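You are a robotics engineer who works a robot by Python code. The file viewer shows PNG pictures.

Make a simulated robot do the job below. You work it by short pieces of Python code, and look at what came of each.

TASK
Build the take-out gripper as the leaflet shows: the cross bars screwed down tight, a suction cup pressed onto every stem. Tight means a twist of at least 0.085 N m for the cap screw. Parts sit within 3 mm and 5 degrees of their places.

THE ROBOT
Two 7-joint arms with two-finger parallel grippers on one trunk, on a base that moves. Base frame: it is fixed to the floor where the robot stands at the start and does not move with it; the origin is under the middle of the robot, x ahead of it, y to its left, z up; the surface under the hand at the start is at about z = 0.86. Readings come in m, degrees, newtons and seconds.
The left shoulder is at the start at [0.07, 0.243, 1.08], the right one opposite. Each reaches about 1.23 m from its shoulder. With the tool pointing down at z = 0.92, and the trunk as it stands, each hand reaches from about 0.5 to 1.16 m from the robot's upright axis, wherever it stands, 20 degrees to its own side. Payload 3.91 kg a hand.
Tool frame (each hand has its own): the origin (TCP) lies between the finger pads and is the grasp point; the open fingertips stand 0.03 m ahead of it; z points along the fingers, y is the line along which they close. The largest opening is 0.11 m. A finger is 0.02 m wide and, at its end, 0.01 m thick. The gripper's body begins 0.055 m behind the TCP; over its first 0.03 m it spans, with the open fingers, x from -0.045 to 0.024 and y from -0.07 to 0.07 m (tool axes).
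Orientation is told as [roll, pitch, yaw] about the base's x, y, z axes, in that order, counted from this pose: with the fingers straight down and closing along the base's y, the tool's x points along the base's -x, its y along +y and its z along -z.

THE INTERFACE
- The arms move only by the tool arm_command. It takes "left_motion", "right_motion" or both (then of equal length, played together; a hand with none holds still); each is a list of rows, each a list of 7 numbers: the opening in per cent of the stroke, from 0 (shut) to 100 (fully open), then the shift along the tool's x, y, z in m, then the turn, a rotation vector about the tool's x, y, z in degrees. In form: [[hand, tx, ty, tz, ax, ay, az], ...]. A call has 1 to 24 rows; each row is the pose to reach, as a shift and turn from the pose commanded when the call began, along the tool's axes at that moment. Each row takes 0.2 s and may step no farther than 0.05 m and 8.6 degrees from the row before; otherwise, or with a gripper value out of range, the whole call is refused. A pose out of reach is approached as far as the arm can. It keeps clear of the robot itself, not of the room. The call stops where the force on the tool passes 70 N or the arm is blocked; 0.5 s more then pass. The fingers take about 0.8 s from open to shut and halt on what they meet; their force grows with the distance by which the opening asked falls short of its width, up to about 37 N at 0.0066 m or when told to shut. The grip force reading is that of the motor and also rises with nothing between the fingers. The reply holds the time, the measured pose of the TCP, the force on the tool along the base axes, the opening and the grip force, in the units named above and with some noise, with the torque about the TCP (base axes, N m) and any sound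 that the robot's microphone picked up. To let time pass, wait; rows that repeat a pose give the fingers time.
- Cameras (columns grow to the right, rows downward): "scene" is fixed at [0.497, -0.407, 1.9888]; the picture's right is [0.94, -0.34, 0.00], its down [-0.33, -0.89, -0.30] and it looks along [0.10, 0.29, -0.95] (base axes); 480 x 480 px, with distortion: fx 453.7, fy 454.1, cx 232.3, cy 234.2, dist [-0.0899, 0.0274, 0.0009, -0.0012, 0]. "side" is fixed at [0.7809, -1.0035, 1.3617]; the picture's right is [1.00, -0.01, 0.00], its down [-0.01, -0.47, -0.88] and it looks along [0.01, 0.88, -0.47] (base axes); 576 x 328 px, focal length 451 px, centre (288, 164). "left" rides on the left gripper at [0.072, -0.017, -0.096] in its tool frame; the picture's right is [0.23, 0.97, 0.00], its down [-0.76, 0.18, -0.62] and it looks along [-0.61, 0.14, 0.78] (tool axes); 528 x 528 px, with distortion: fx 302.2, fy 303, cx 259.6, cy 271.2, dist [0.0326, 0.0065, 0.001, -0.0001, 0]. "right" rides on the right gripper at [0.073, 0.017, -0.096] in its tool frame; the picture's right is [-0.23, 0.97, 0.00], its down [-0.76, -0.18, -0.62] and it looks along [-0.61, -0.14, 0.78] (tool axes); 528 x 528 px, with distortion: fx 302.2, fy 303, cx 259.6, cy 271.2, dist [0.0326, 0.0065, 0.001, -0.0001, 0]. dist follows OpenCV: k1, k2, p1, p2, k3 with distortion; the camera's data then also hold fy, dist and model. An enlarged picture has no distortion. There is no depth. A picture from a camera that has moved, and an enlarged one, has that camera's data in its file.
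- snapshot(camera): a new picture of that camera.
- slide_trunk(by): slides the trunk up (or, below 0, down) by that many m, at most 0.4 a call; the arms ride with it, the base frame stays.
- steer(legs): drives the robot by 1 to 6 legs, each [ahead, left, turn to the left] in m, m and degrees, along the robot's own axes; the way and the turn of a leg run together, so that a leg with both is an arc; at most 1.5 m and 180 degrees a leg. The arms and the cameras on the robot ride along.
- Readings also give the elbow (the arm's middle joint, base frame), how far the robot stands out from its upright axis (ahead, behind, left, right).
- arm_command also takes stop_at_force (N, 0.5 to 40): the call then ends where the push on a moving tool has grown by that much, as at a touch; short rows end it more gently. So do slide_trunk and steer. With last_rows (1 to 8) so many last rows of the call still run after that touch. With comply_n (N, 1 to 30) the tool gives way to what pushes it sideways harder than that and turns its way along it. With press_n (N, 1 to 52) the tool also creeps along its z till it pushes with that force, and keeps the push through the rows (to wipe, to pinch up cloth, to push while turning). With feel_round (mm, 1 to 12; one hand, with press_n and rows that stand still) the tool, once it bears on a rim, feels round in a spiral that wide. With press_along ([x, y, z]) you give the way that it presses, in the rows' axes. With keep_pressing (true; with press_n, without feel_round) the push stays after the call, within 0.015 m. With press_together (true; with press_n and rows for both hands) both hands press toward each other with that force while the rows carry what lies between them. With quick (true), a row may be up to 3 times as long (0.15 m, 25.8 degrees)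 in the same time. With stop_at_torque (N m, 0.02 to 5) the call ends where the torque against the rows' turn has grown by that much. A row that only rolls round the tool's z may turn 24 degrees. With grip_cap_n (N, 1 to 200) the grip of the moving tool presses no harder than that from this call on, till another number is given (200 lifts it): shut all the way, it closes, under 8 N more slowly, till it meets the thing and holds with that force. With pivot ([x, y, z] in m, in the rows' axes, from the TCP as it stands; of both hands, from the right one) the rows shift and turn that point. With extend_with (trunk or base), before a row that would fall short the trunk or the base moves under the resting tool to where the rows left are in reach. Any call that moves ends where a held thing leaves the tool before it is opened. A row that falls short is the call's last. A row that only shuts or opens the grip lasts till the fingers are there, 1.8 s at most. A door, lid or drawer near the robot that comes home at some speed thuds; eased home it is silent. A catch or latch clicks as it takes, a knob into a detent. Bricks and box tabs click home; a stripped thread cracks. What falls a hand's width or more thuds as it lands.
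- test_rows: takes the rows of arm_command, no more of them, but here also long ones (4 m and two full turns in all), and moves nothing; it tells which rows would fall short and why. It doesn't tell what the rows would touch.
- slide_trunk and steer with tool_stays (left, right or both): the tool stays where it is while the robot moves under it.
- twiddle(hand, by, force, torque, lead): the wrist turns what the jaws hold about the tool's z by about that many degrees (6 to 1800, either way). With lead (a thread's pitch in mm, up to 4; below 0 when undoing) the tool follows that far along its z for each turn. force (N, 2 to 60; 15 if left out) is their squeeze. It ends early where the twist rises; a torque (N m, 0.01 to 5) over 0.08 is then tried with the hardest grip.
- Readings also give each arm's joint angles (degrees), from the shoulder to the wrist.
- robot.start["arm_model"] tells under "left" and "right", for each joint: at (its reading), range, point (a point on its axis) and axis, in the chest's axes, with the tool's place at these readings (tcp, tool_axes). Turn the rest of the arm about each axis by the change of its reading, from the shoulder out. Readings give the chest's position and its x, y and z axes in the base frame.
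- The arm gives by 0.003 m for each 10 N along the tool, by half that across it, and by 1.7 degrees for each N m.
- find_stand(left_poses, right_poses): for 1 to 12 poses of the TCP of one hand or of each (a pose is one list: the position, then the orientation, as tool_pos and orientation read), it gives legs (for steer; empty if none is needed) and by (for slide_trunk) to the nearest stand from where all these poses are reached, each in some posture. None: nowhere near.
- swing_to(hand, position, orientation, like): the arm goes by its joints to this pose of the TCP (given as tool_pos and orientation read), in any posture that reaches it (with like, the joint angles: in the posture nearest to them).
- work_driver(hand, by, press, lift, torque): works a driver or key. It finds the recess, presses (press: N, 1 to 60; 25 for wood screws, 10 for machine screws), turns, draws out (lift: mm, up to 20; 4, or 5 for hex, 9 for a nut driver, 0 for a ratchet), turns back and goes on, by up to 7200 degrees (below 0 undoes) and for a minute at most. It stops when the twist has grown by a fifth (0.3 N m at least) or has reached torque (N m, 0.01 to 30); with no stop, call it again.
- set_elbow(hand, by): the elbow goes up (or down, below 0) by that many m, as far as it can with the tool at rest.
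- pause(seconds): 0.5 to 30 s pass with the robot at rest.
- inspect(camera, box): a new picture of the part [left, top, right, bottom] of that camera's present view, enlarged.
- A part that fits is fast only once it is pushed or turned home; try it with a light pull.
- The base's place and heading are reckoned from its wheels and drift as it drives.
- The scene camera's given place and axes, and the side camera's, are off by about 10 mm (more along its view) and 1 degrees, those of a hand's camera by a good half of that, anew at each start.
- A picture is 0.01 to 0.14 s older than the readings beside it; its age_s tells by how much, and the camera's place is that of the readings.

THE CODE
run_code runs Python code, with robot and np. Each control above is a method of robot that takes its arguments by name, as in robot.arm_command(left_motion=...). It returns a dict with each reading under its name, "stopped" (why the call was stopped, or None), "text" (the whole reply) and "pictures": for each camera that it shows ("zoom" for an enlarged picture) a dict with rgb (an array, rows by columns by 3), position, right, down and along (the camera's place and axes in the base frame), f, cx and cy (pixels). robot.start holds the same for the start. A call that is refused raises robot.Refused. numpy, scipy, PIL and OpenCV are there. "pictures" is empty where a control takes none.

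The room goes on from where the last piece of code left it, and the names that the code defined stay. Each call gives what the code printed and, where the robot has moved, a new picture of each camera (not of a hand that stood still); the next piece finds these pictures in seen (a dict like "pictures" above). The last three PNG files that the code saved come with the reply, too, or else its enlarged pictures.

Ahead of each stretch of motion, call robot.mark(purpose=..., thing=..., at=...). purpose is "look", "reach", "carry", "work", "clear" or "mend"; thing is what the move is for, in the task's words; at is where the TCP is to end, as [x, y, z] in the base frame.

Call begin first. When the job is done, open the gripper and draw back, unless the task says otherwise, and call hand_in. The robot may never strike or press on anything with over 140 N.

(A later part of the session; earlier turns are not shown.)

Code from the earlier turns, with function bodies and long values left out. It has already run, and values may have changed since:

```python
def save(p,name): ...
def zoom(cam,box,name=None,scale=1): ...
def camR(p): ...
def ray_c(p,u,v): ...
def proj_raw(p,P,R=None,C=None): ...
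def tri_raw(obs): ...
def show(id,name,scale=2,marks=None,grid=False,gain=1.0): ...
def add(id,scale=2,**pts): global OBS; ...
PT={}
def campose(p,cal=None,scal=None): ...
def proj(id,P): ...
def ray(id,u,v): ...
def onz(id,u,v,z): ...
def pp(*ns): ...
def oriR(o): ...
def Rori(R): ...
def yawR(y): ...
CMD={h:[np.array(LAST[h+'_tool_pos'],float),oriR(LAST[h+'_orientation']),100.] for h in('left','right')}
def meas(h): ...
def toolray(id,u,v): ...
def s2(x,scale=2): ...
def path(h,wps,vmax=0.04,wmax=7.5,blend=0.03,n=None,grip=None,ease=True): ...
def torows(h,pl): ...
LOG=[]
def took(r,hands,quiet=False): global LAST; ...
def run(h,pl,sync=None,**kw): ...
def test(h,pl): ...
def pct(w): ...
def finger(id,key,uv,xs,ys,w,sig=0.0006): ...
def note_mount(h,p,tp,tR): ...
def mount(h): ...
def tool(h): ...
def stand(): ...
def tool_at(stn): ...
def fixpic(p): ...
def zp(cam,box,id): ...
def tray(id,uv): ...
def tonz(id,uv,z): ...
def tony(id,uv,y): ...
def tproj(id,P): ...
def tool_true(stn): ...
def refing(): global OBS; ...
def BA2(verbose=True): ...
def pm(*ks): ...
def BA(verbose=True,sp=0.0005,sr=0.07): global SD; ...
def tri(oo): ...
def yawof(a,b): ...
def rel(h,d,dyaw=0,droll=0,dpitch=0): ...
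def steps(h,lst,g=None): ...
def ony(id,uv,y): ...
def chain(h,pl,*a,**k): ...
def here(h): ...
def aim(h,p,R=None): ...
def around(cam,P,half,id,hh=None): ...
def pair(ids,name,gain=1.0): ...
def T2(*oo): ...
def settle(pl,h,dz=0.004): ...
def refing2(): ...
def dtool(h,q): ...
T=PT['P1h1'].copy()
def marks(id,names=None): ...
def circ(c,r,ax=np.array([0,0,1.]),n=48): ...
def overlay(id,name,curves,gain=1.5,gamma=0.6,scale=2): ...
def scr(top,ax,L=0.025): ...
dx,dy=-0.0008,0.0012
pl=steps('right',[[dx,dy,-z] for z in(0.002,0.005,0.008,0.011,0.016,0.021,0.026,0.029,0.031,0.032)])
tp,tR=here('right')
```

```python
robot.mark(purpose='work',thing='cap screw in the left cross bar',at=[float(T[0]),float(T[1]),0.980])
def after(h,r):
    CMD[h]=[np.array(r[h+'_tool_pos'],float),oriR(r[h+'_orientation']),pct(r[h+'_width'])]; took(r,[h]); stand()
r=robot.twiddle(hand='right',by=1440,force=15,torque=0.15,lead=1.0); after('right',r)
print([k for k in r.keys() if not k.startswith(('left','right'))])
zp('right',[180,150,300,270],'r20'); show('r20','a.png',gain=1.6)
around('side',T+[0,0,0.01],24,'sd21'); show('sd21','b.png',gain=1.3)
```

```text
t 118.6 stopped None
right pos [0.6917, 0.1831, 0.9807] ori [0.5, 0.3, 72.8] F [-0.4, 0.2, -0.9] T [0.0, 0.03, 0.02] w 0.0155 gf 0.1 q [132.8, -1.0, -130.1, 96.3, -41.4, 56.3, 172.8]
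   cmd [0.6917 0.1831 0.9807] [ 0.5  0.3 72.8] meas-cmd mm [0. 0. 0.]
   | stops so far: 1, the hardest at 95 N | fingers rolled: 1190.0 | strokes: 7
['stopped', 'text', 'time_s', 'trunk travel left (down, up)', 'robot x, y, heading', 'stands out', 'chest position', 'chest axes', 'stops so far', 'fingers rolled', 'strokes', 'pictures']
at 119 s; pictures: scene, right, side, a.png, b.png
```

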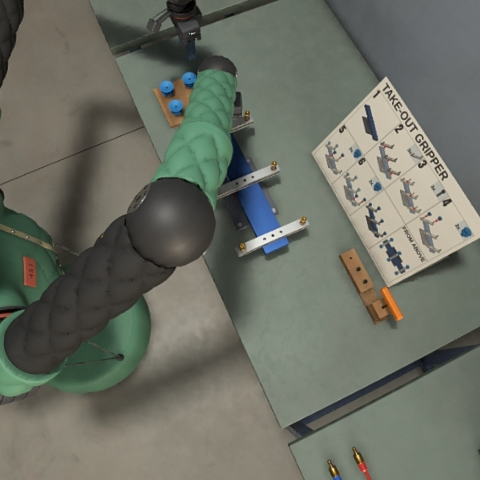

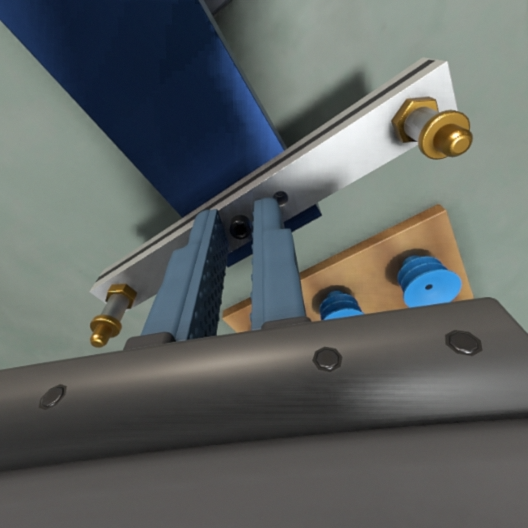

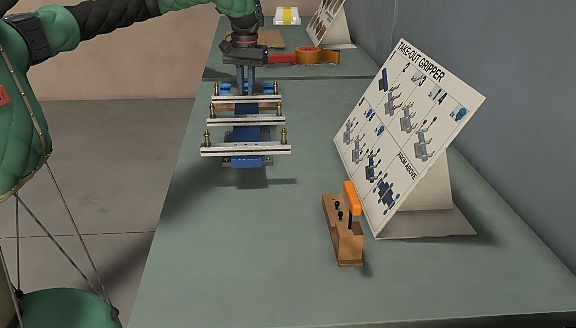

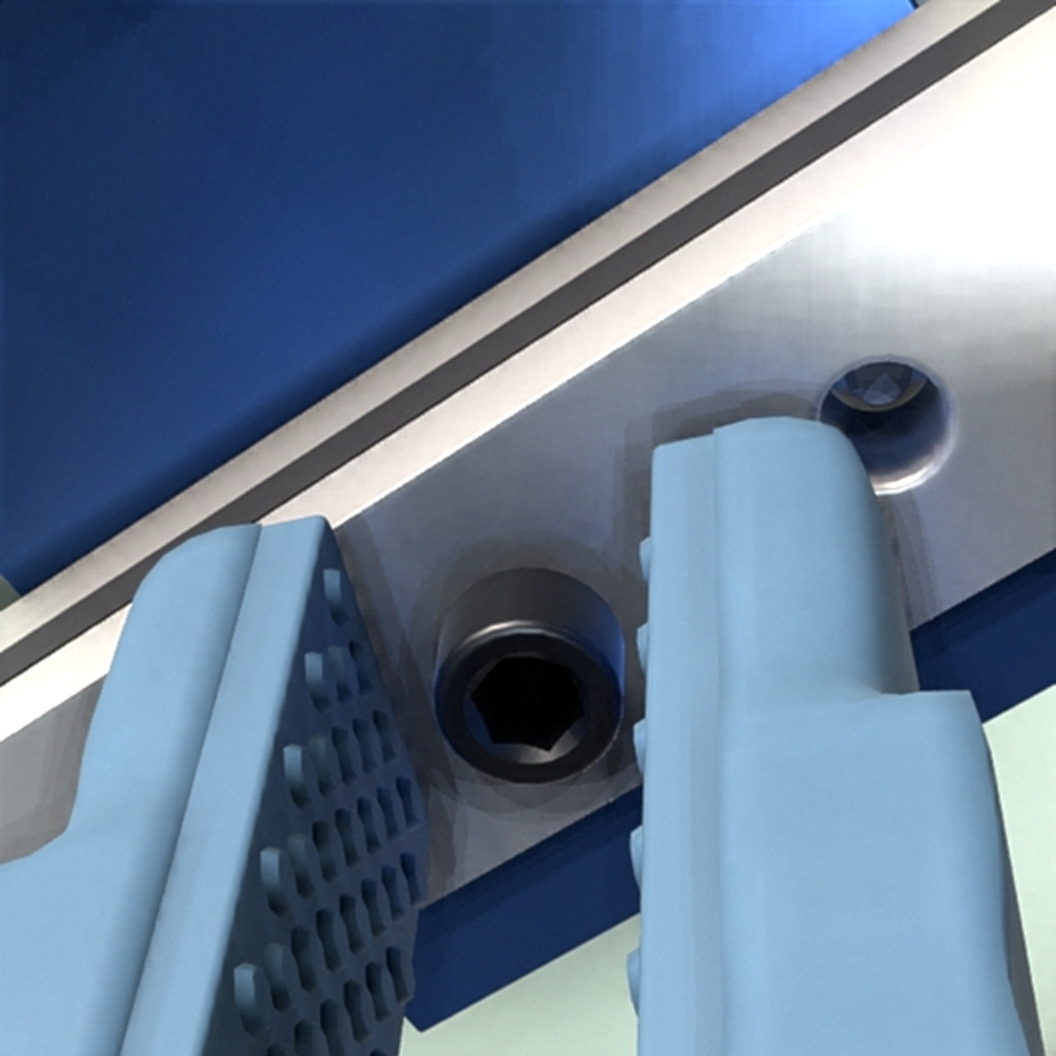

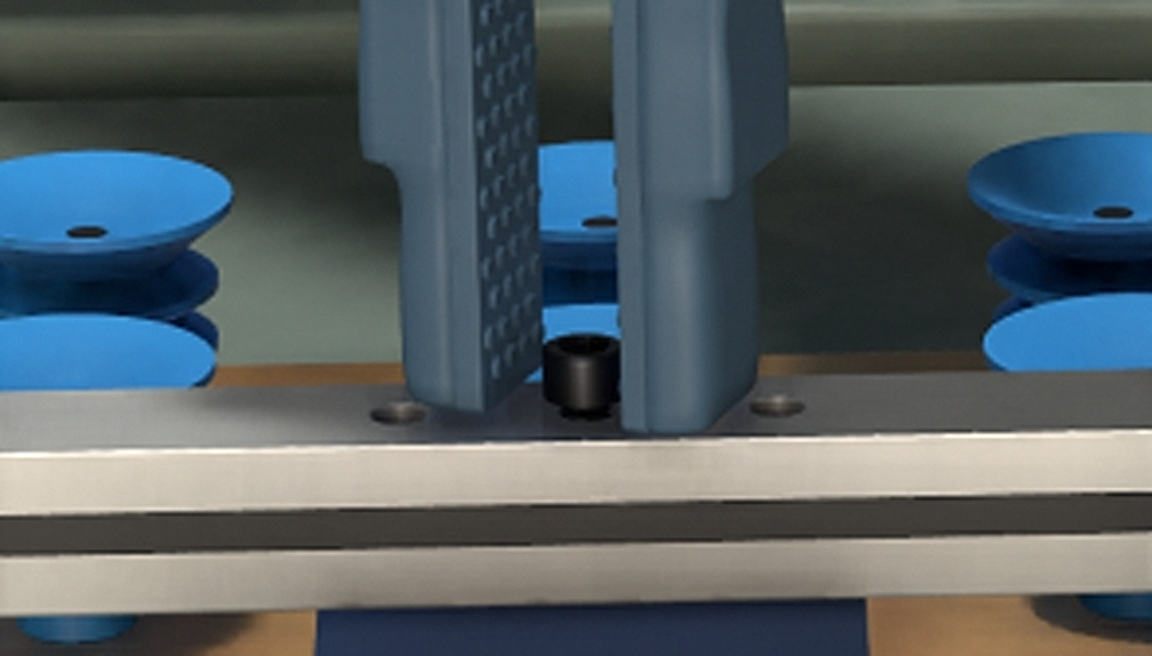

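```python
print(LOG[-1]['text'])
r=robot.twiddle(hand='right',by=900,force=15,torque=0.15,lead=0.45); after('right',r)
zp('right',[180,150,300,270],'r21'); show('r21','a.png',gain=1.6)
around('side',T+[0,0,0.01],24,'sd22'); show('sd22','b.png',gain=1.3)
```

```text
time_s: 118.6
left_tool_pos: [0.689, 0.4199, 1.0282]
left_orientation: [-0.1, 0.2, 3.5]
left_ft_force: [0.0, -0.4, -0.5]
left_mean force: [-0.14, 0.04, 0.09]
left_wrist_torque: [-0.01, 0.02, -0.02]
left_width: 0.052
left_gripper_force: 0.0
left_joint angles: [98.1, 67.9, -83.6, 111.4, 97.6, -101.6, 47.9]
left_elbow: [0.3039, 0.7304, 1.1214]
right_tool_pos: [0.6917, 0.1831, 0.9807]
right_orientation: [0.5, 0.3, 72.8]
right_ft_force: [-0.4, 0.2, -0.9]
right_mean force: [0.46, 0.41, 0.0]
right_wrist_torque: [0.0, 0.03, 0.02]
right_width: 0.0155
right_gripper_force: 0.1
right_joint angles: [132.8, -1.0, -130.1, 96.3, -41.4, 56.3, 172.8]
right_elbow: [0.4791, -0.2035, 1.4337]
trunk travel left (down, up): [-0.528, 0.412]
robot x, y, heading: [0.0053, 0.0004, 0.1]
stands out: [0.756, 0.27, 0.821, 0.317]
chest position: [0.0095, 0.0049, 1.0809]
chest axes: [[1.0, 0.0, -0.0089], [0.0, 1.0, -0.0047], [0.0089, 0.0047, 0.9999]]
stops so far: 1, the hardest at 95 N
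fingers rolled: 1190.0
strokes: 7
t 181.2 stopped None
right pos [0.6917, 0.1833, 0.9805] ori [0.0, 0.6, 72.3] F [-0.2, -0.2, -0.4] T [-0.01, 0.02, 0.01] w 0.0361 gf 0.1 q [133.6, -1.7, -130.9, 96.4, -40.9, 55.7, 173.0]
   cmd [0.6917 0.1833 0.9805] [ 0.   0.6 72.3] meas-cmd mm [0. 0. 0.]
   | stops so far: 1, the hardest at 95 N | fingers rolled: 900.0 | strokes: 6
at 181 s; pictures: scene, right, side, a.png, b.png
```

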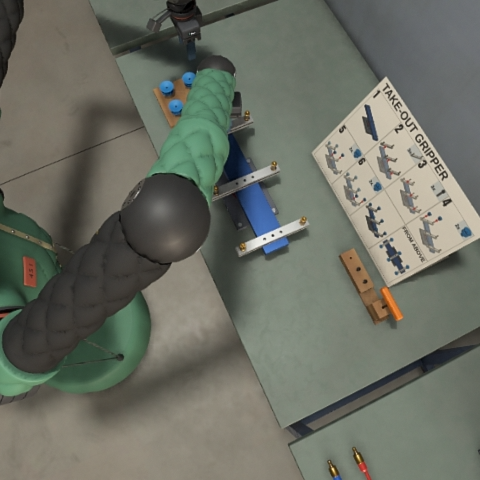

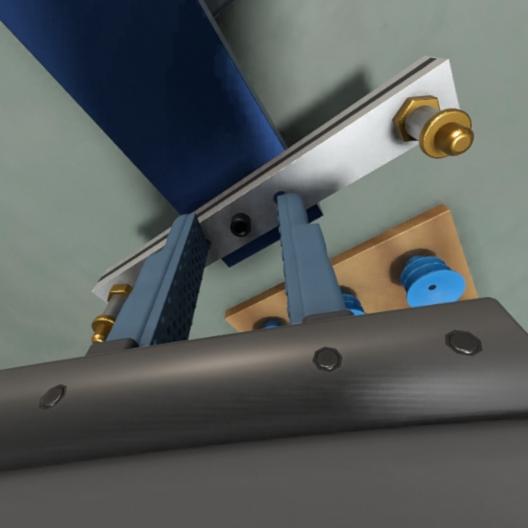

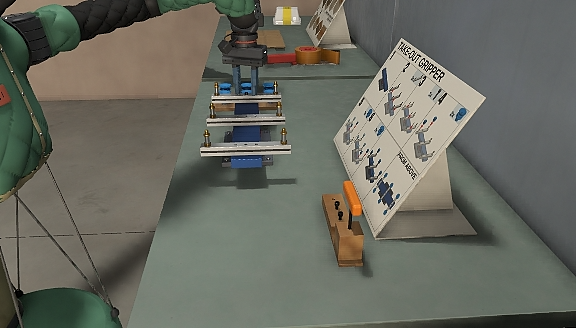

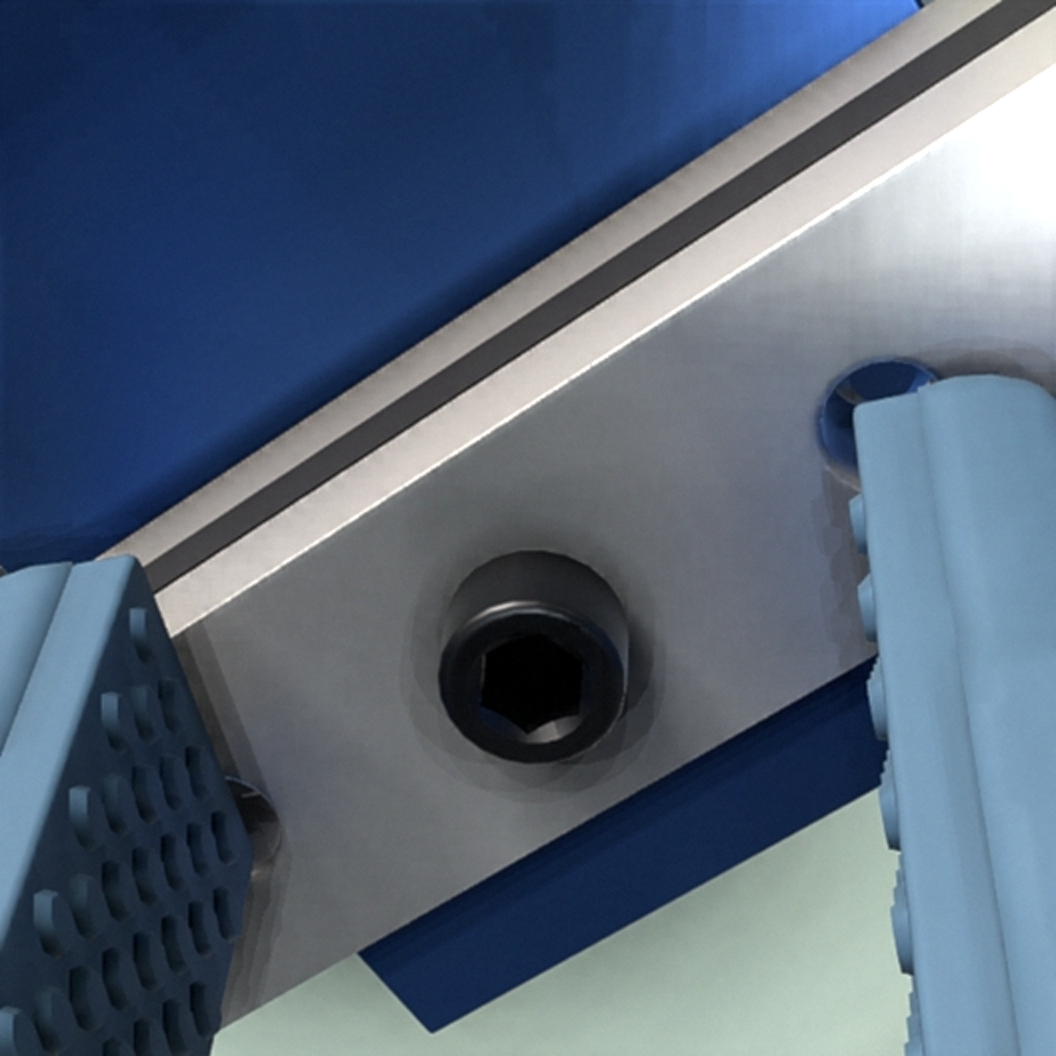

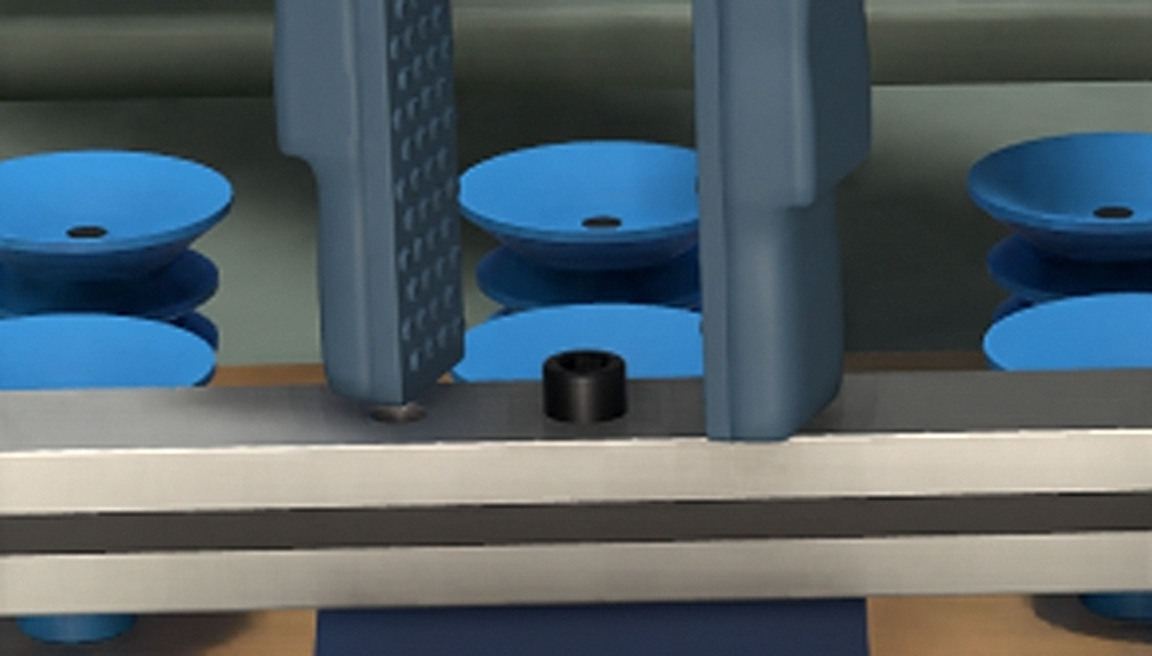

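```python
s=PT['S3'].copy(); c=CMD['right'][0].copy()
pl=path('right',[([c[0],c[1],1.035],None,0.03),([s[0]-0.002,s[1]+0.004,1.03],93.5,0.04),([s[0],s[1],0.943],93.5)],grip=(pct(0.024),0.3,0.8),vmax=0.04)
pl=settle(pl,'right'); test('right',pl)
print(np.round([np.r_[p,Rori(R)] for p,R,g in pl],3))
```

```text
21 every row is in reach
[[ 0.692  0.183  0.996  0.     0.6   72.3  ]
 [ 0.693  0.179  1.025  0.001  0.595 72.487]
 [ 0.707  0.146  1.035  0.008  0.556 73.88 ]
 [ 0.721  0.111  1.034  0.014  0.513 75.387]
 [ 0.735  0.076  1.034  0.019  0.471 76.894]
 [ 0.749  0.041  1.034  0.023  0.428 78.401]
 [ 0.763  0.006  1.033  0.026  0.385 79.908]
 [ 0.777 -0.029  1.033  0.027  0.342 81.414]
 [ 0.791 -0.064  1.032  0.028  0.299 82.921]
 [ 0.806 -0.099  1.032  0.027  0.257 84.428]
 [ 0.82  -0.135  1.032  0.026  0.214 85.935]
 [ 0.834 -0.17   1.031  0.023  0.171 87.442]
 [ 0.848 -0.205  1.031  0.019  0.128 88.949]
 [ 0.862 -0.24   1.031  0.014  0.086 90.456]
 [ 0.876 -0.275  1.03   0.007  0.043 91.962]
 [ 0.889 -0.306  1.015  0.001  0.007 93.253]
 [ 0.892 -0.313  0.979  0.     0.    93.5  ]
 [ 0.892 -0.314  0.954  0.     0.    93.5  ]
 [ 0.893 -0.315  0.943  0.     0.    93.5  ]
 [ 0.893 -0.315  0.94   0.     0.    93.5  ]
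 [ 0.893 -0.315  0.939  0.     0.    93.5  ]]
at 181 s; pictures: scene, side
```

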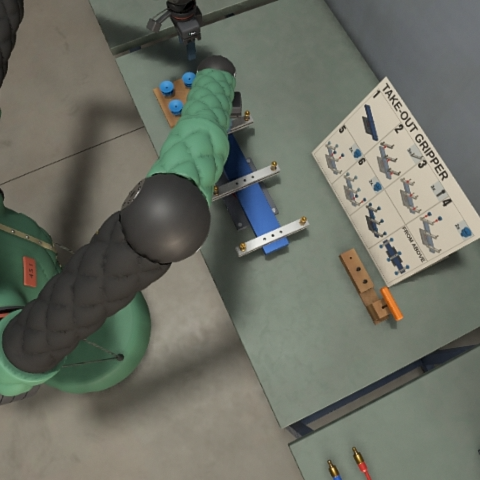

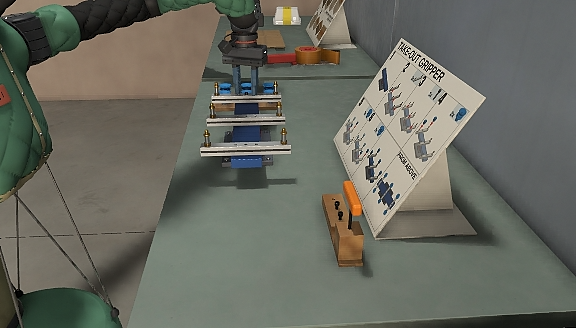

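```python
robot.mark(purpose='reach',thing='cap screw (next to the key in the holder)',at=[float(s[0]),float(s[1]),float(s[2]+0.0255)])
r=run('right',pl); stand()
zp('right',[180,140,320,280],'r22'); show('r22','a.png',gain=1.5); pm('r22')
around('side',s+[0,0,0.03],60,'sd23'); show('sd23','b.png',gain=1.4)
around('scene',PT['P1h1'],40,'sc15'); show('sc15','c.png',gain=1.2)
```

```text
t 185.7 stopped None
right pos [0.8922, -0.3156, 0.9407] ori [0.0, 0.1, 93.2] F [0.2, 0.5, 0.4] T [0.04, -0.01, 0.0] w 0.0244 gf 0.0 q [115.8, 40.9, -124.5, 85.1, -69.0, 75.3, 122.5]
   cmd [ 0.8928 -0.3148  0.939 ] [ 0.   0.  93.5] meas-cmd mm [-0.6 -0.8  1.7]
   | right joints allow a turn about the tool's z of: [50.0, -290.0] | stops so far: 1, the hardest at 95 N
r22 [('S2', 586, 938), ('S3', 469, 535), ('W3f', 123, 235), ('W3n', 690, 102)]
at 186 s; pictures: scene, right, side, a.png, b.png, c.png
```

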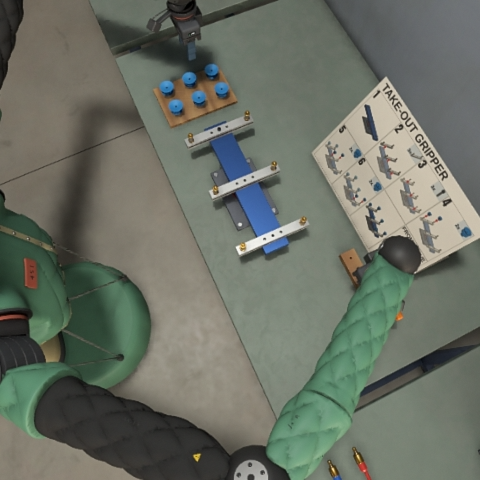

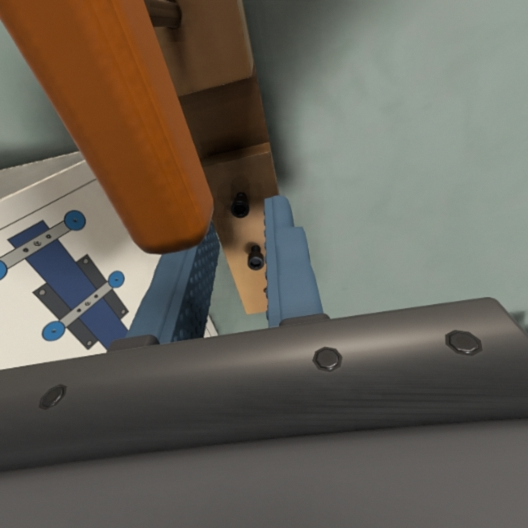

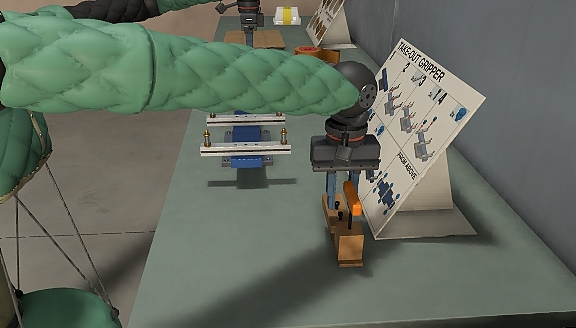

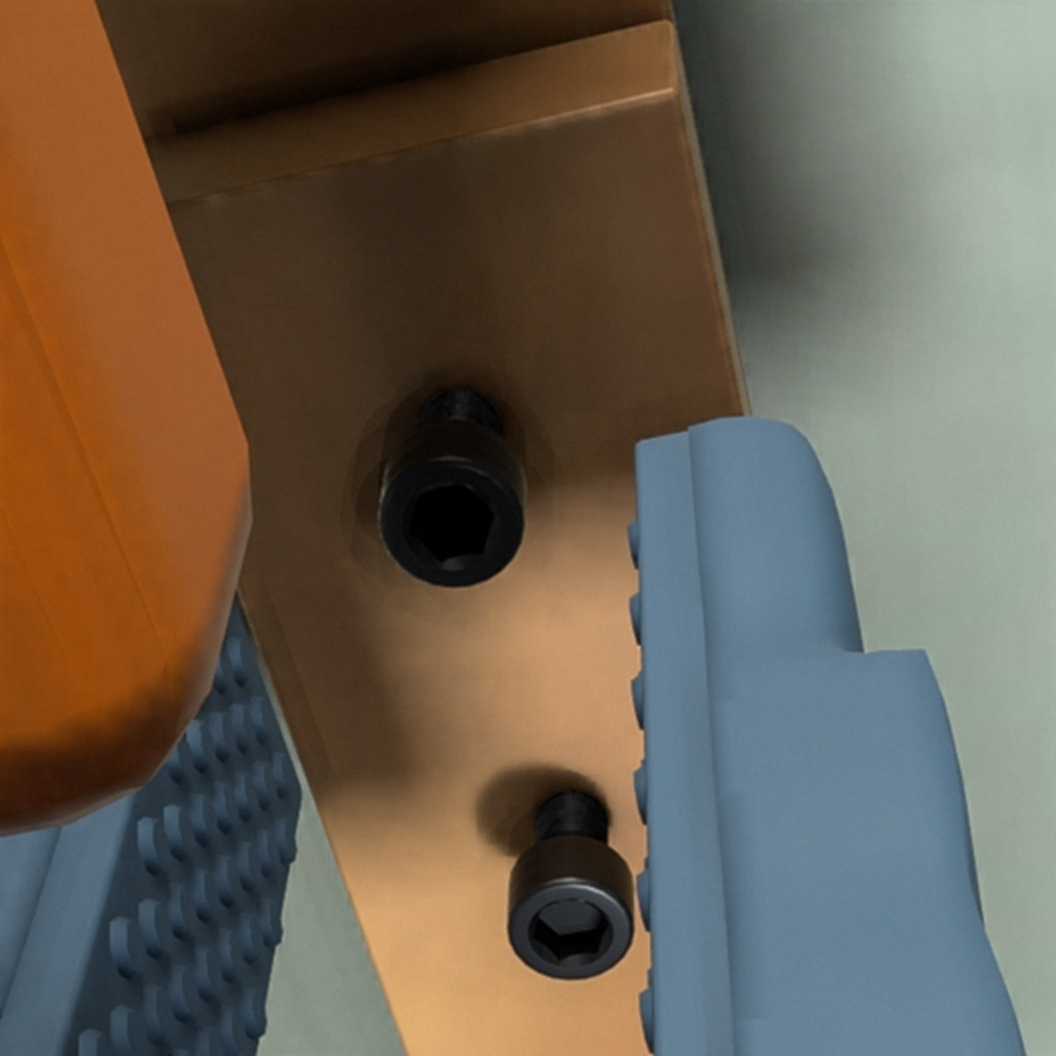

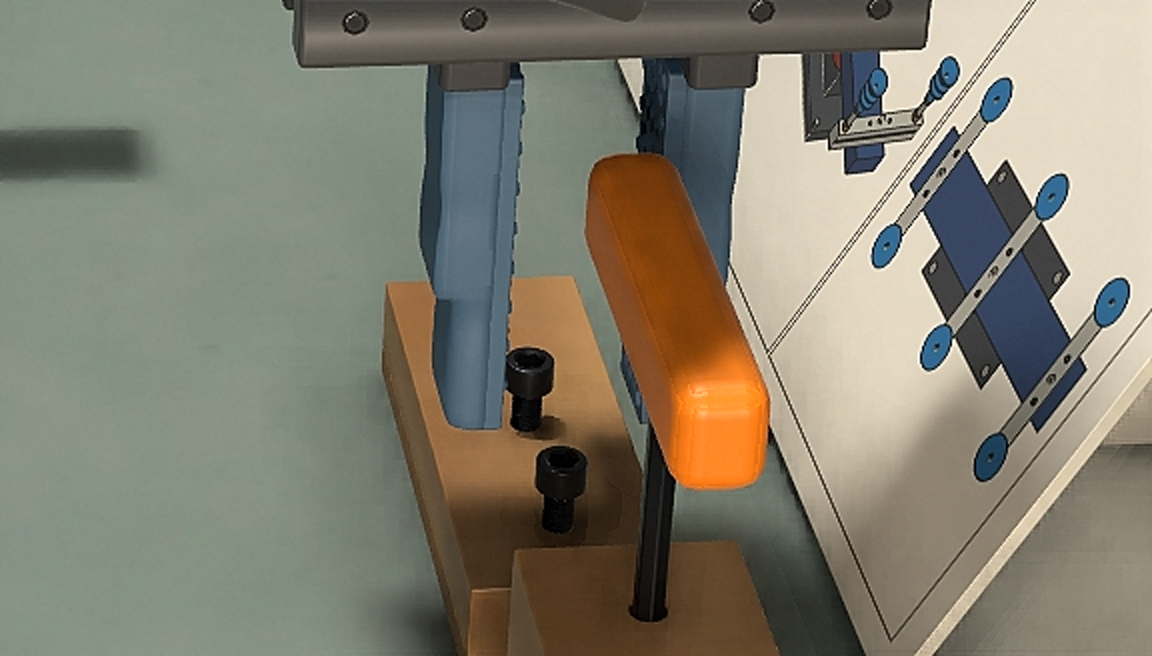

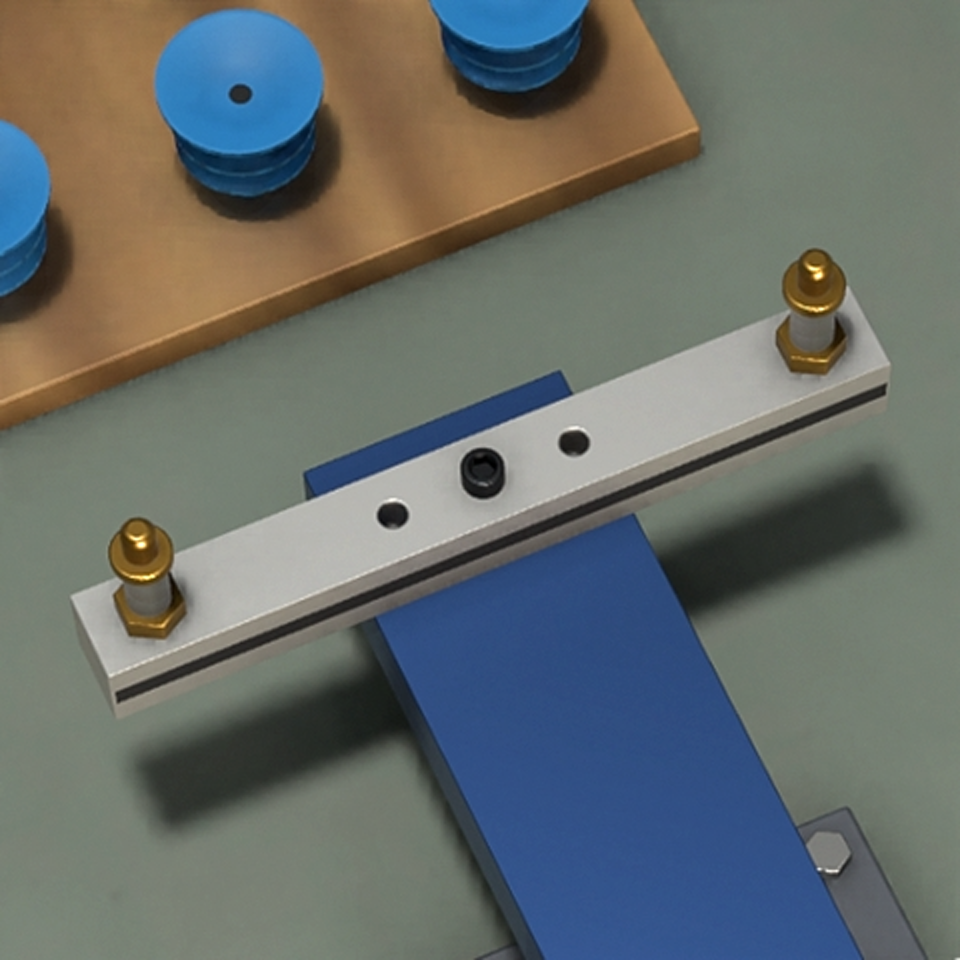

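```python
add('r22',S3=(451.5,523),S2=(570.5,931),W3n=(680,91))
BA(False); tp,tR=here('right'); print(tp,Rori(tR),'screw in tool',tR.T@(PT['S3']-tp),tp-CMD['right'][0])
d=PT['S3']+[0,0,0.0252]-tp; print(d)
pl=steps('right',[[d[0],d[1],-0.004],[d[0],d[1],-0.012],[d[0],d[1],d[2]+0.0015],[d[0],d[1],d[2]+0.0003]],g=pct(0.018))
pl+=[(pl[-1][0],pl[-1][1],0)]
r=run('right',pl); stand()
zp('right',[190,160,290,260],'r23'); show('r23','a.png',gain=2)
around('side',s+[0,0,0.02],40,'sd24'); show('sd24','b.png',gain=1.5)
```

```text
[ 0.8919 -0.3156  0.9406] [ 0.0488 -0.0306 93.3222] screw in tool [-0.0004 -0.0012  0.0452] [-0.0009 -0.0007  0.0016]
[ 0.0012  0.0005 -0.02  ]
t 187.3 stopped None
right pos [0.892, -0.3154, 0.9207] ori [0.0, -0.4, 93.3] F [0.2, 0.1, -0.2] T [-0.02, -0.02, 0.01] w 0.0088 gf 37.5 q [114.4, 40.9, -124.5, 85.2, -69.6, 73.9, 122.6]
   cmd [ 0.8939 -0.3143  0.9193] [ 0.   0.  93.5] meas-cmd mm [-1.9 -1.1  1.4]
   | right joints allow a turn about the tool's z of: [50.0, -290.0] | stops so far: 1, the hardest at 95 N
at 187 s; pictures: scene, right, side, a.png, b.png
```

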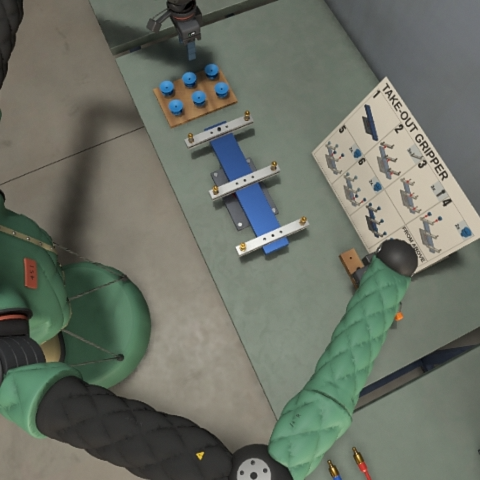

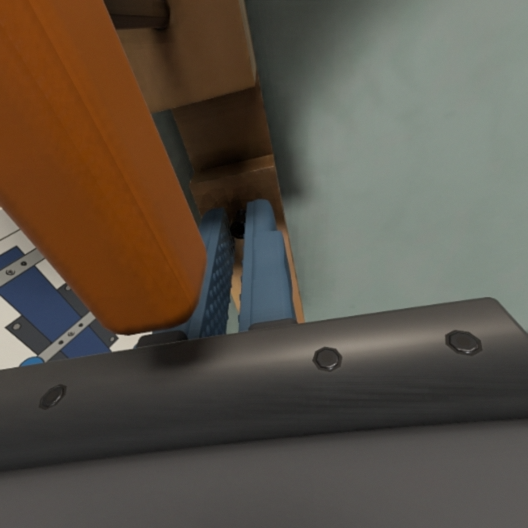

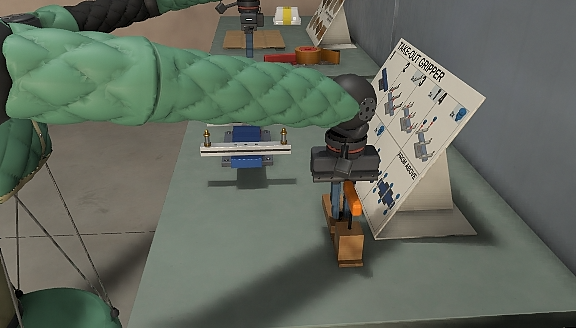

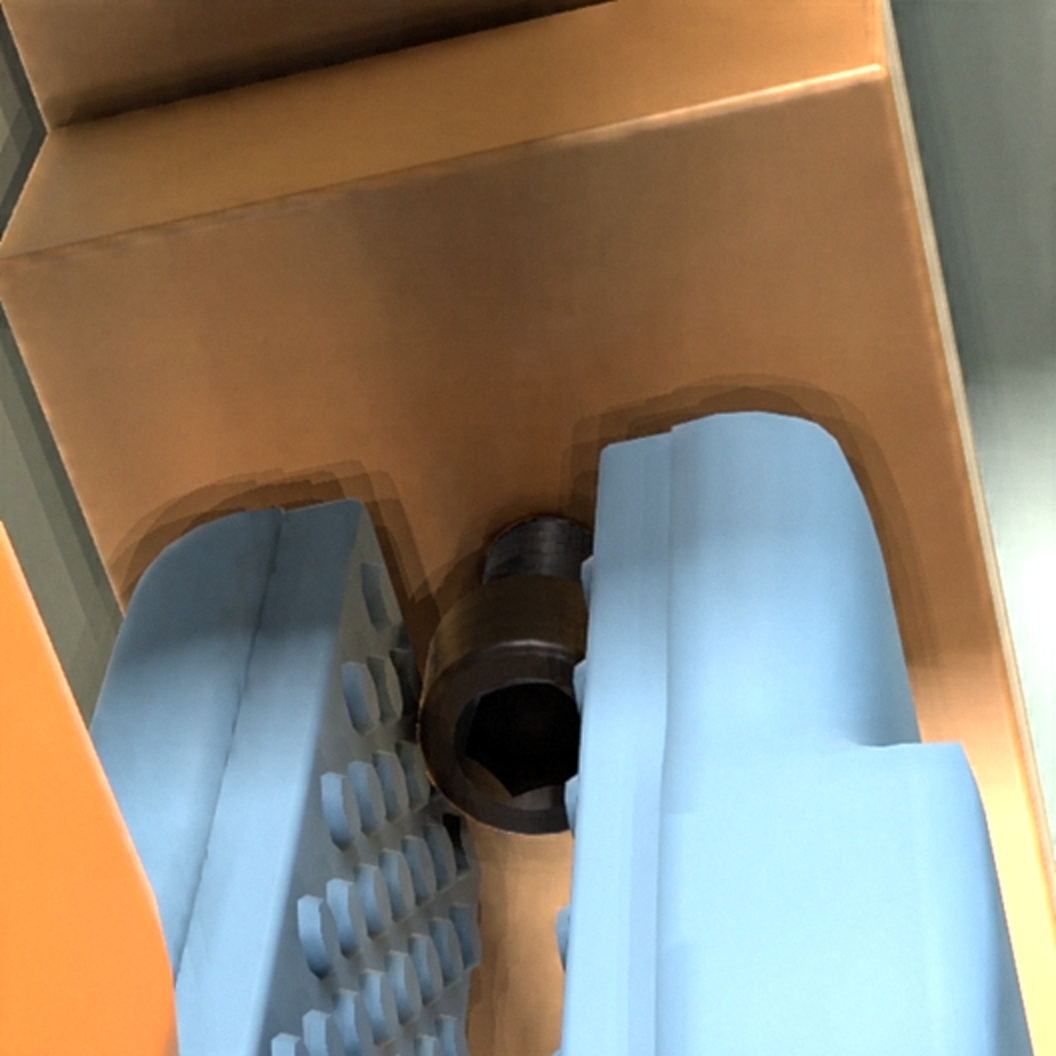

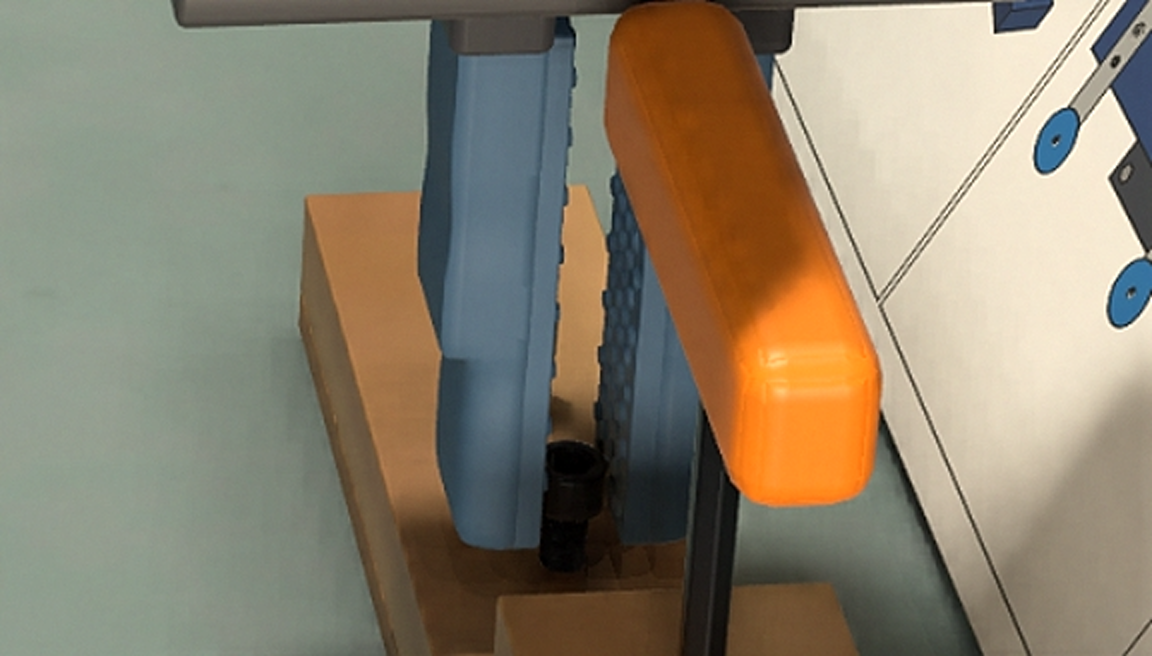

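```python
CMD['right'][0]=CMD['right'][0]+np.array([-0.001,-0.0007,0.0012])
c=CMD['right'][0].copy(); T=PT['P2h1'].copy()
robot.mark(purpose='carry',thing='cap screw into the middle cross bar',at=[float(T[0]),float(T[1]),0.984])
pl=steps('right',[[0,0,0.005],[0,0,0.016]])
pl=chain('right',pl,[([c[0],c[1]+0.002,1.0],97,0.03),([c[0]-0.03,c[1]+0.055,1.062],115,0.04),([T[0],T[1],1.062],208,0.03),([T[0],T[1],1.014],213.5)],vmax=0.04,wmax=7.8)
pl=settle(pl,'right'); print(len(pl)); test('right',pl)
print(np.round([np.r_[p,Rori(R)[2]] for p,R,g in pl],3))
```

```text
23
23 every row is in reach
[[   0.893   -0.315    0.926   93.5  ]
 [   0.893   -0.315    0.937   93.5  ]
 [   0.893   -0.315    0.952   94.359]
 [   0.892   -0.313    0.983   96.333]
 [   0.884   -0.298    1.018  102.19 ]
 [   0.872   -0.275    1.043  109.79 ]
 [   0.859   -0.253    1.057  117.389]
 [   0.846   -0.229    1.062  124.989]
 [   0.832   -0.206    1.062  132.589]
 [   0.819   -0.183    1.062  140.189]
 [   0.806   -0.16     1.062  147.788]
 [   0.793   -0.137    1.062  155.388]
 [   0.78    -0.113    1.062  162.988]
 [   0.766   -0.09     1.062  170.587]
 [   0.753   -0.067    1.062  178.187]
 [   0.74    -0.044    1.062 -174.213]
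 [   0.727   -0.021    1.062 -166.614]
 [   0.714    0.003    1.062 -159.014]
 [   0.703    0.022    1.05  -151.414]
 [   0.701    0.024    1.026 -147.84 ]
 [   0.701    0.024    1.014 -146.5  ]
 [   0.701    0.024    1.011 -146.5  ]
 [   0.701    0.024    1.01  -146.5  ]]
at 187 s; pictures: scene, side
```

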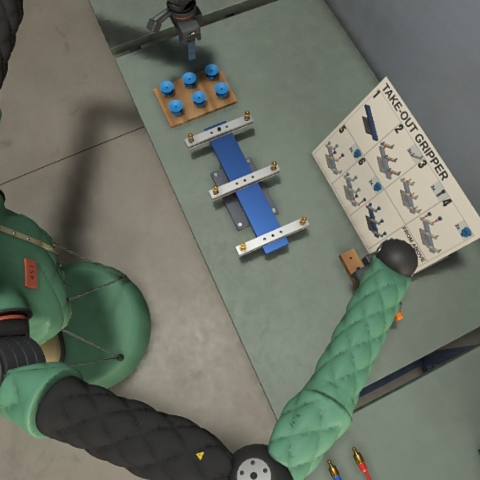

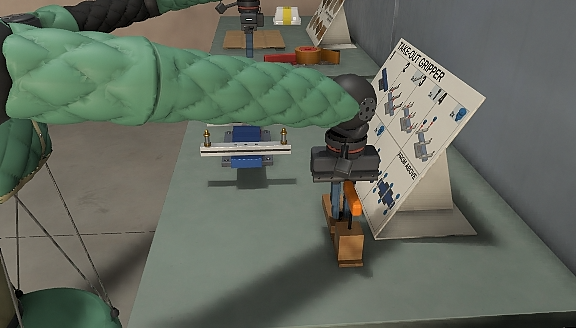

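```python
r=run('right',pl); stand()
zp('right',[150,110,330,290],'r24'); show('r24','a.png',gain=1.4); pm('r24')
around('side',T+[0,0,0.015],24,'sd25')
tp,tR=here('right'); top=tp+tR@np.array([0,0,0.025]); cs=scr(top,tR[:,2],L=0.0235)+[circ(PT['P2h1'],.0035)]
overlay('sd25','b.png',cs,gain=1.1)
zp('right',[205,170,285,250],'r25'); overlay('r25','c.png',cs)
```

```text
t 192.4 stopped None
right pos [0.7003, 0.0248, 1.0107] ori [0.0, -0.1, -146.9] F [-0.8, -0.4, -0.9] T [-0.01, 0.01, 0.02] w 0.0088 gf 36.8 q [113.1, 26.3, -104.2, 106.2, -71.4, 80.9, 42.7]
   cmd [0.7013 0.0241 1.01  ] [   0.     0.  -146.5] meas-cmd mm [-1.   0.7  0.7]
   | right joints allow a turn about the tool's z of: [160.0, -210.0] | stops so far: 1, the hardest at 95 N
r24 [('Bo3n', 1000, 716), ('P2h0', 501, 683), ('P2h1', 560, 485), ('P2h2', 629, 253)]
at 192 s; pictures: scene, right, side, a.png, b.png, c.png
```

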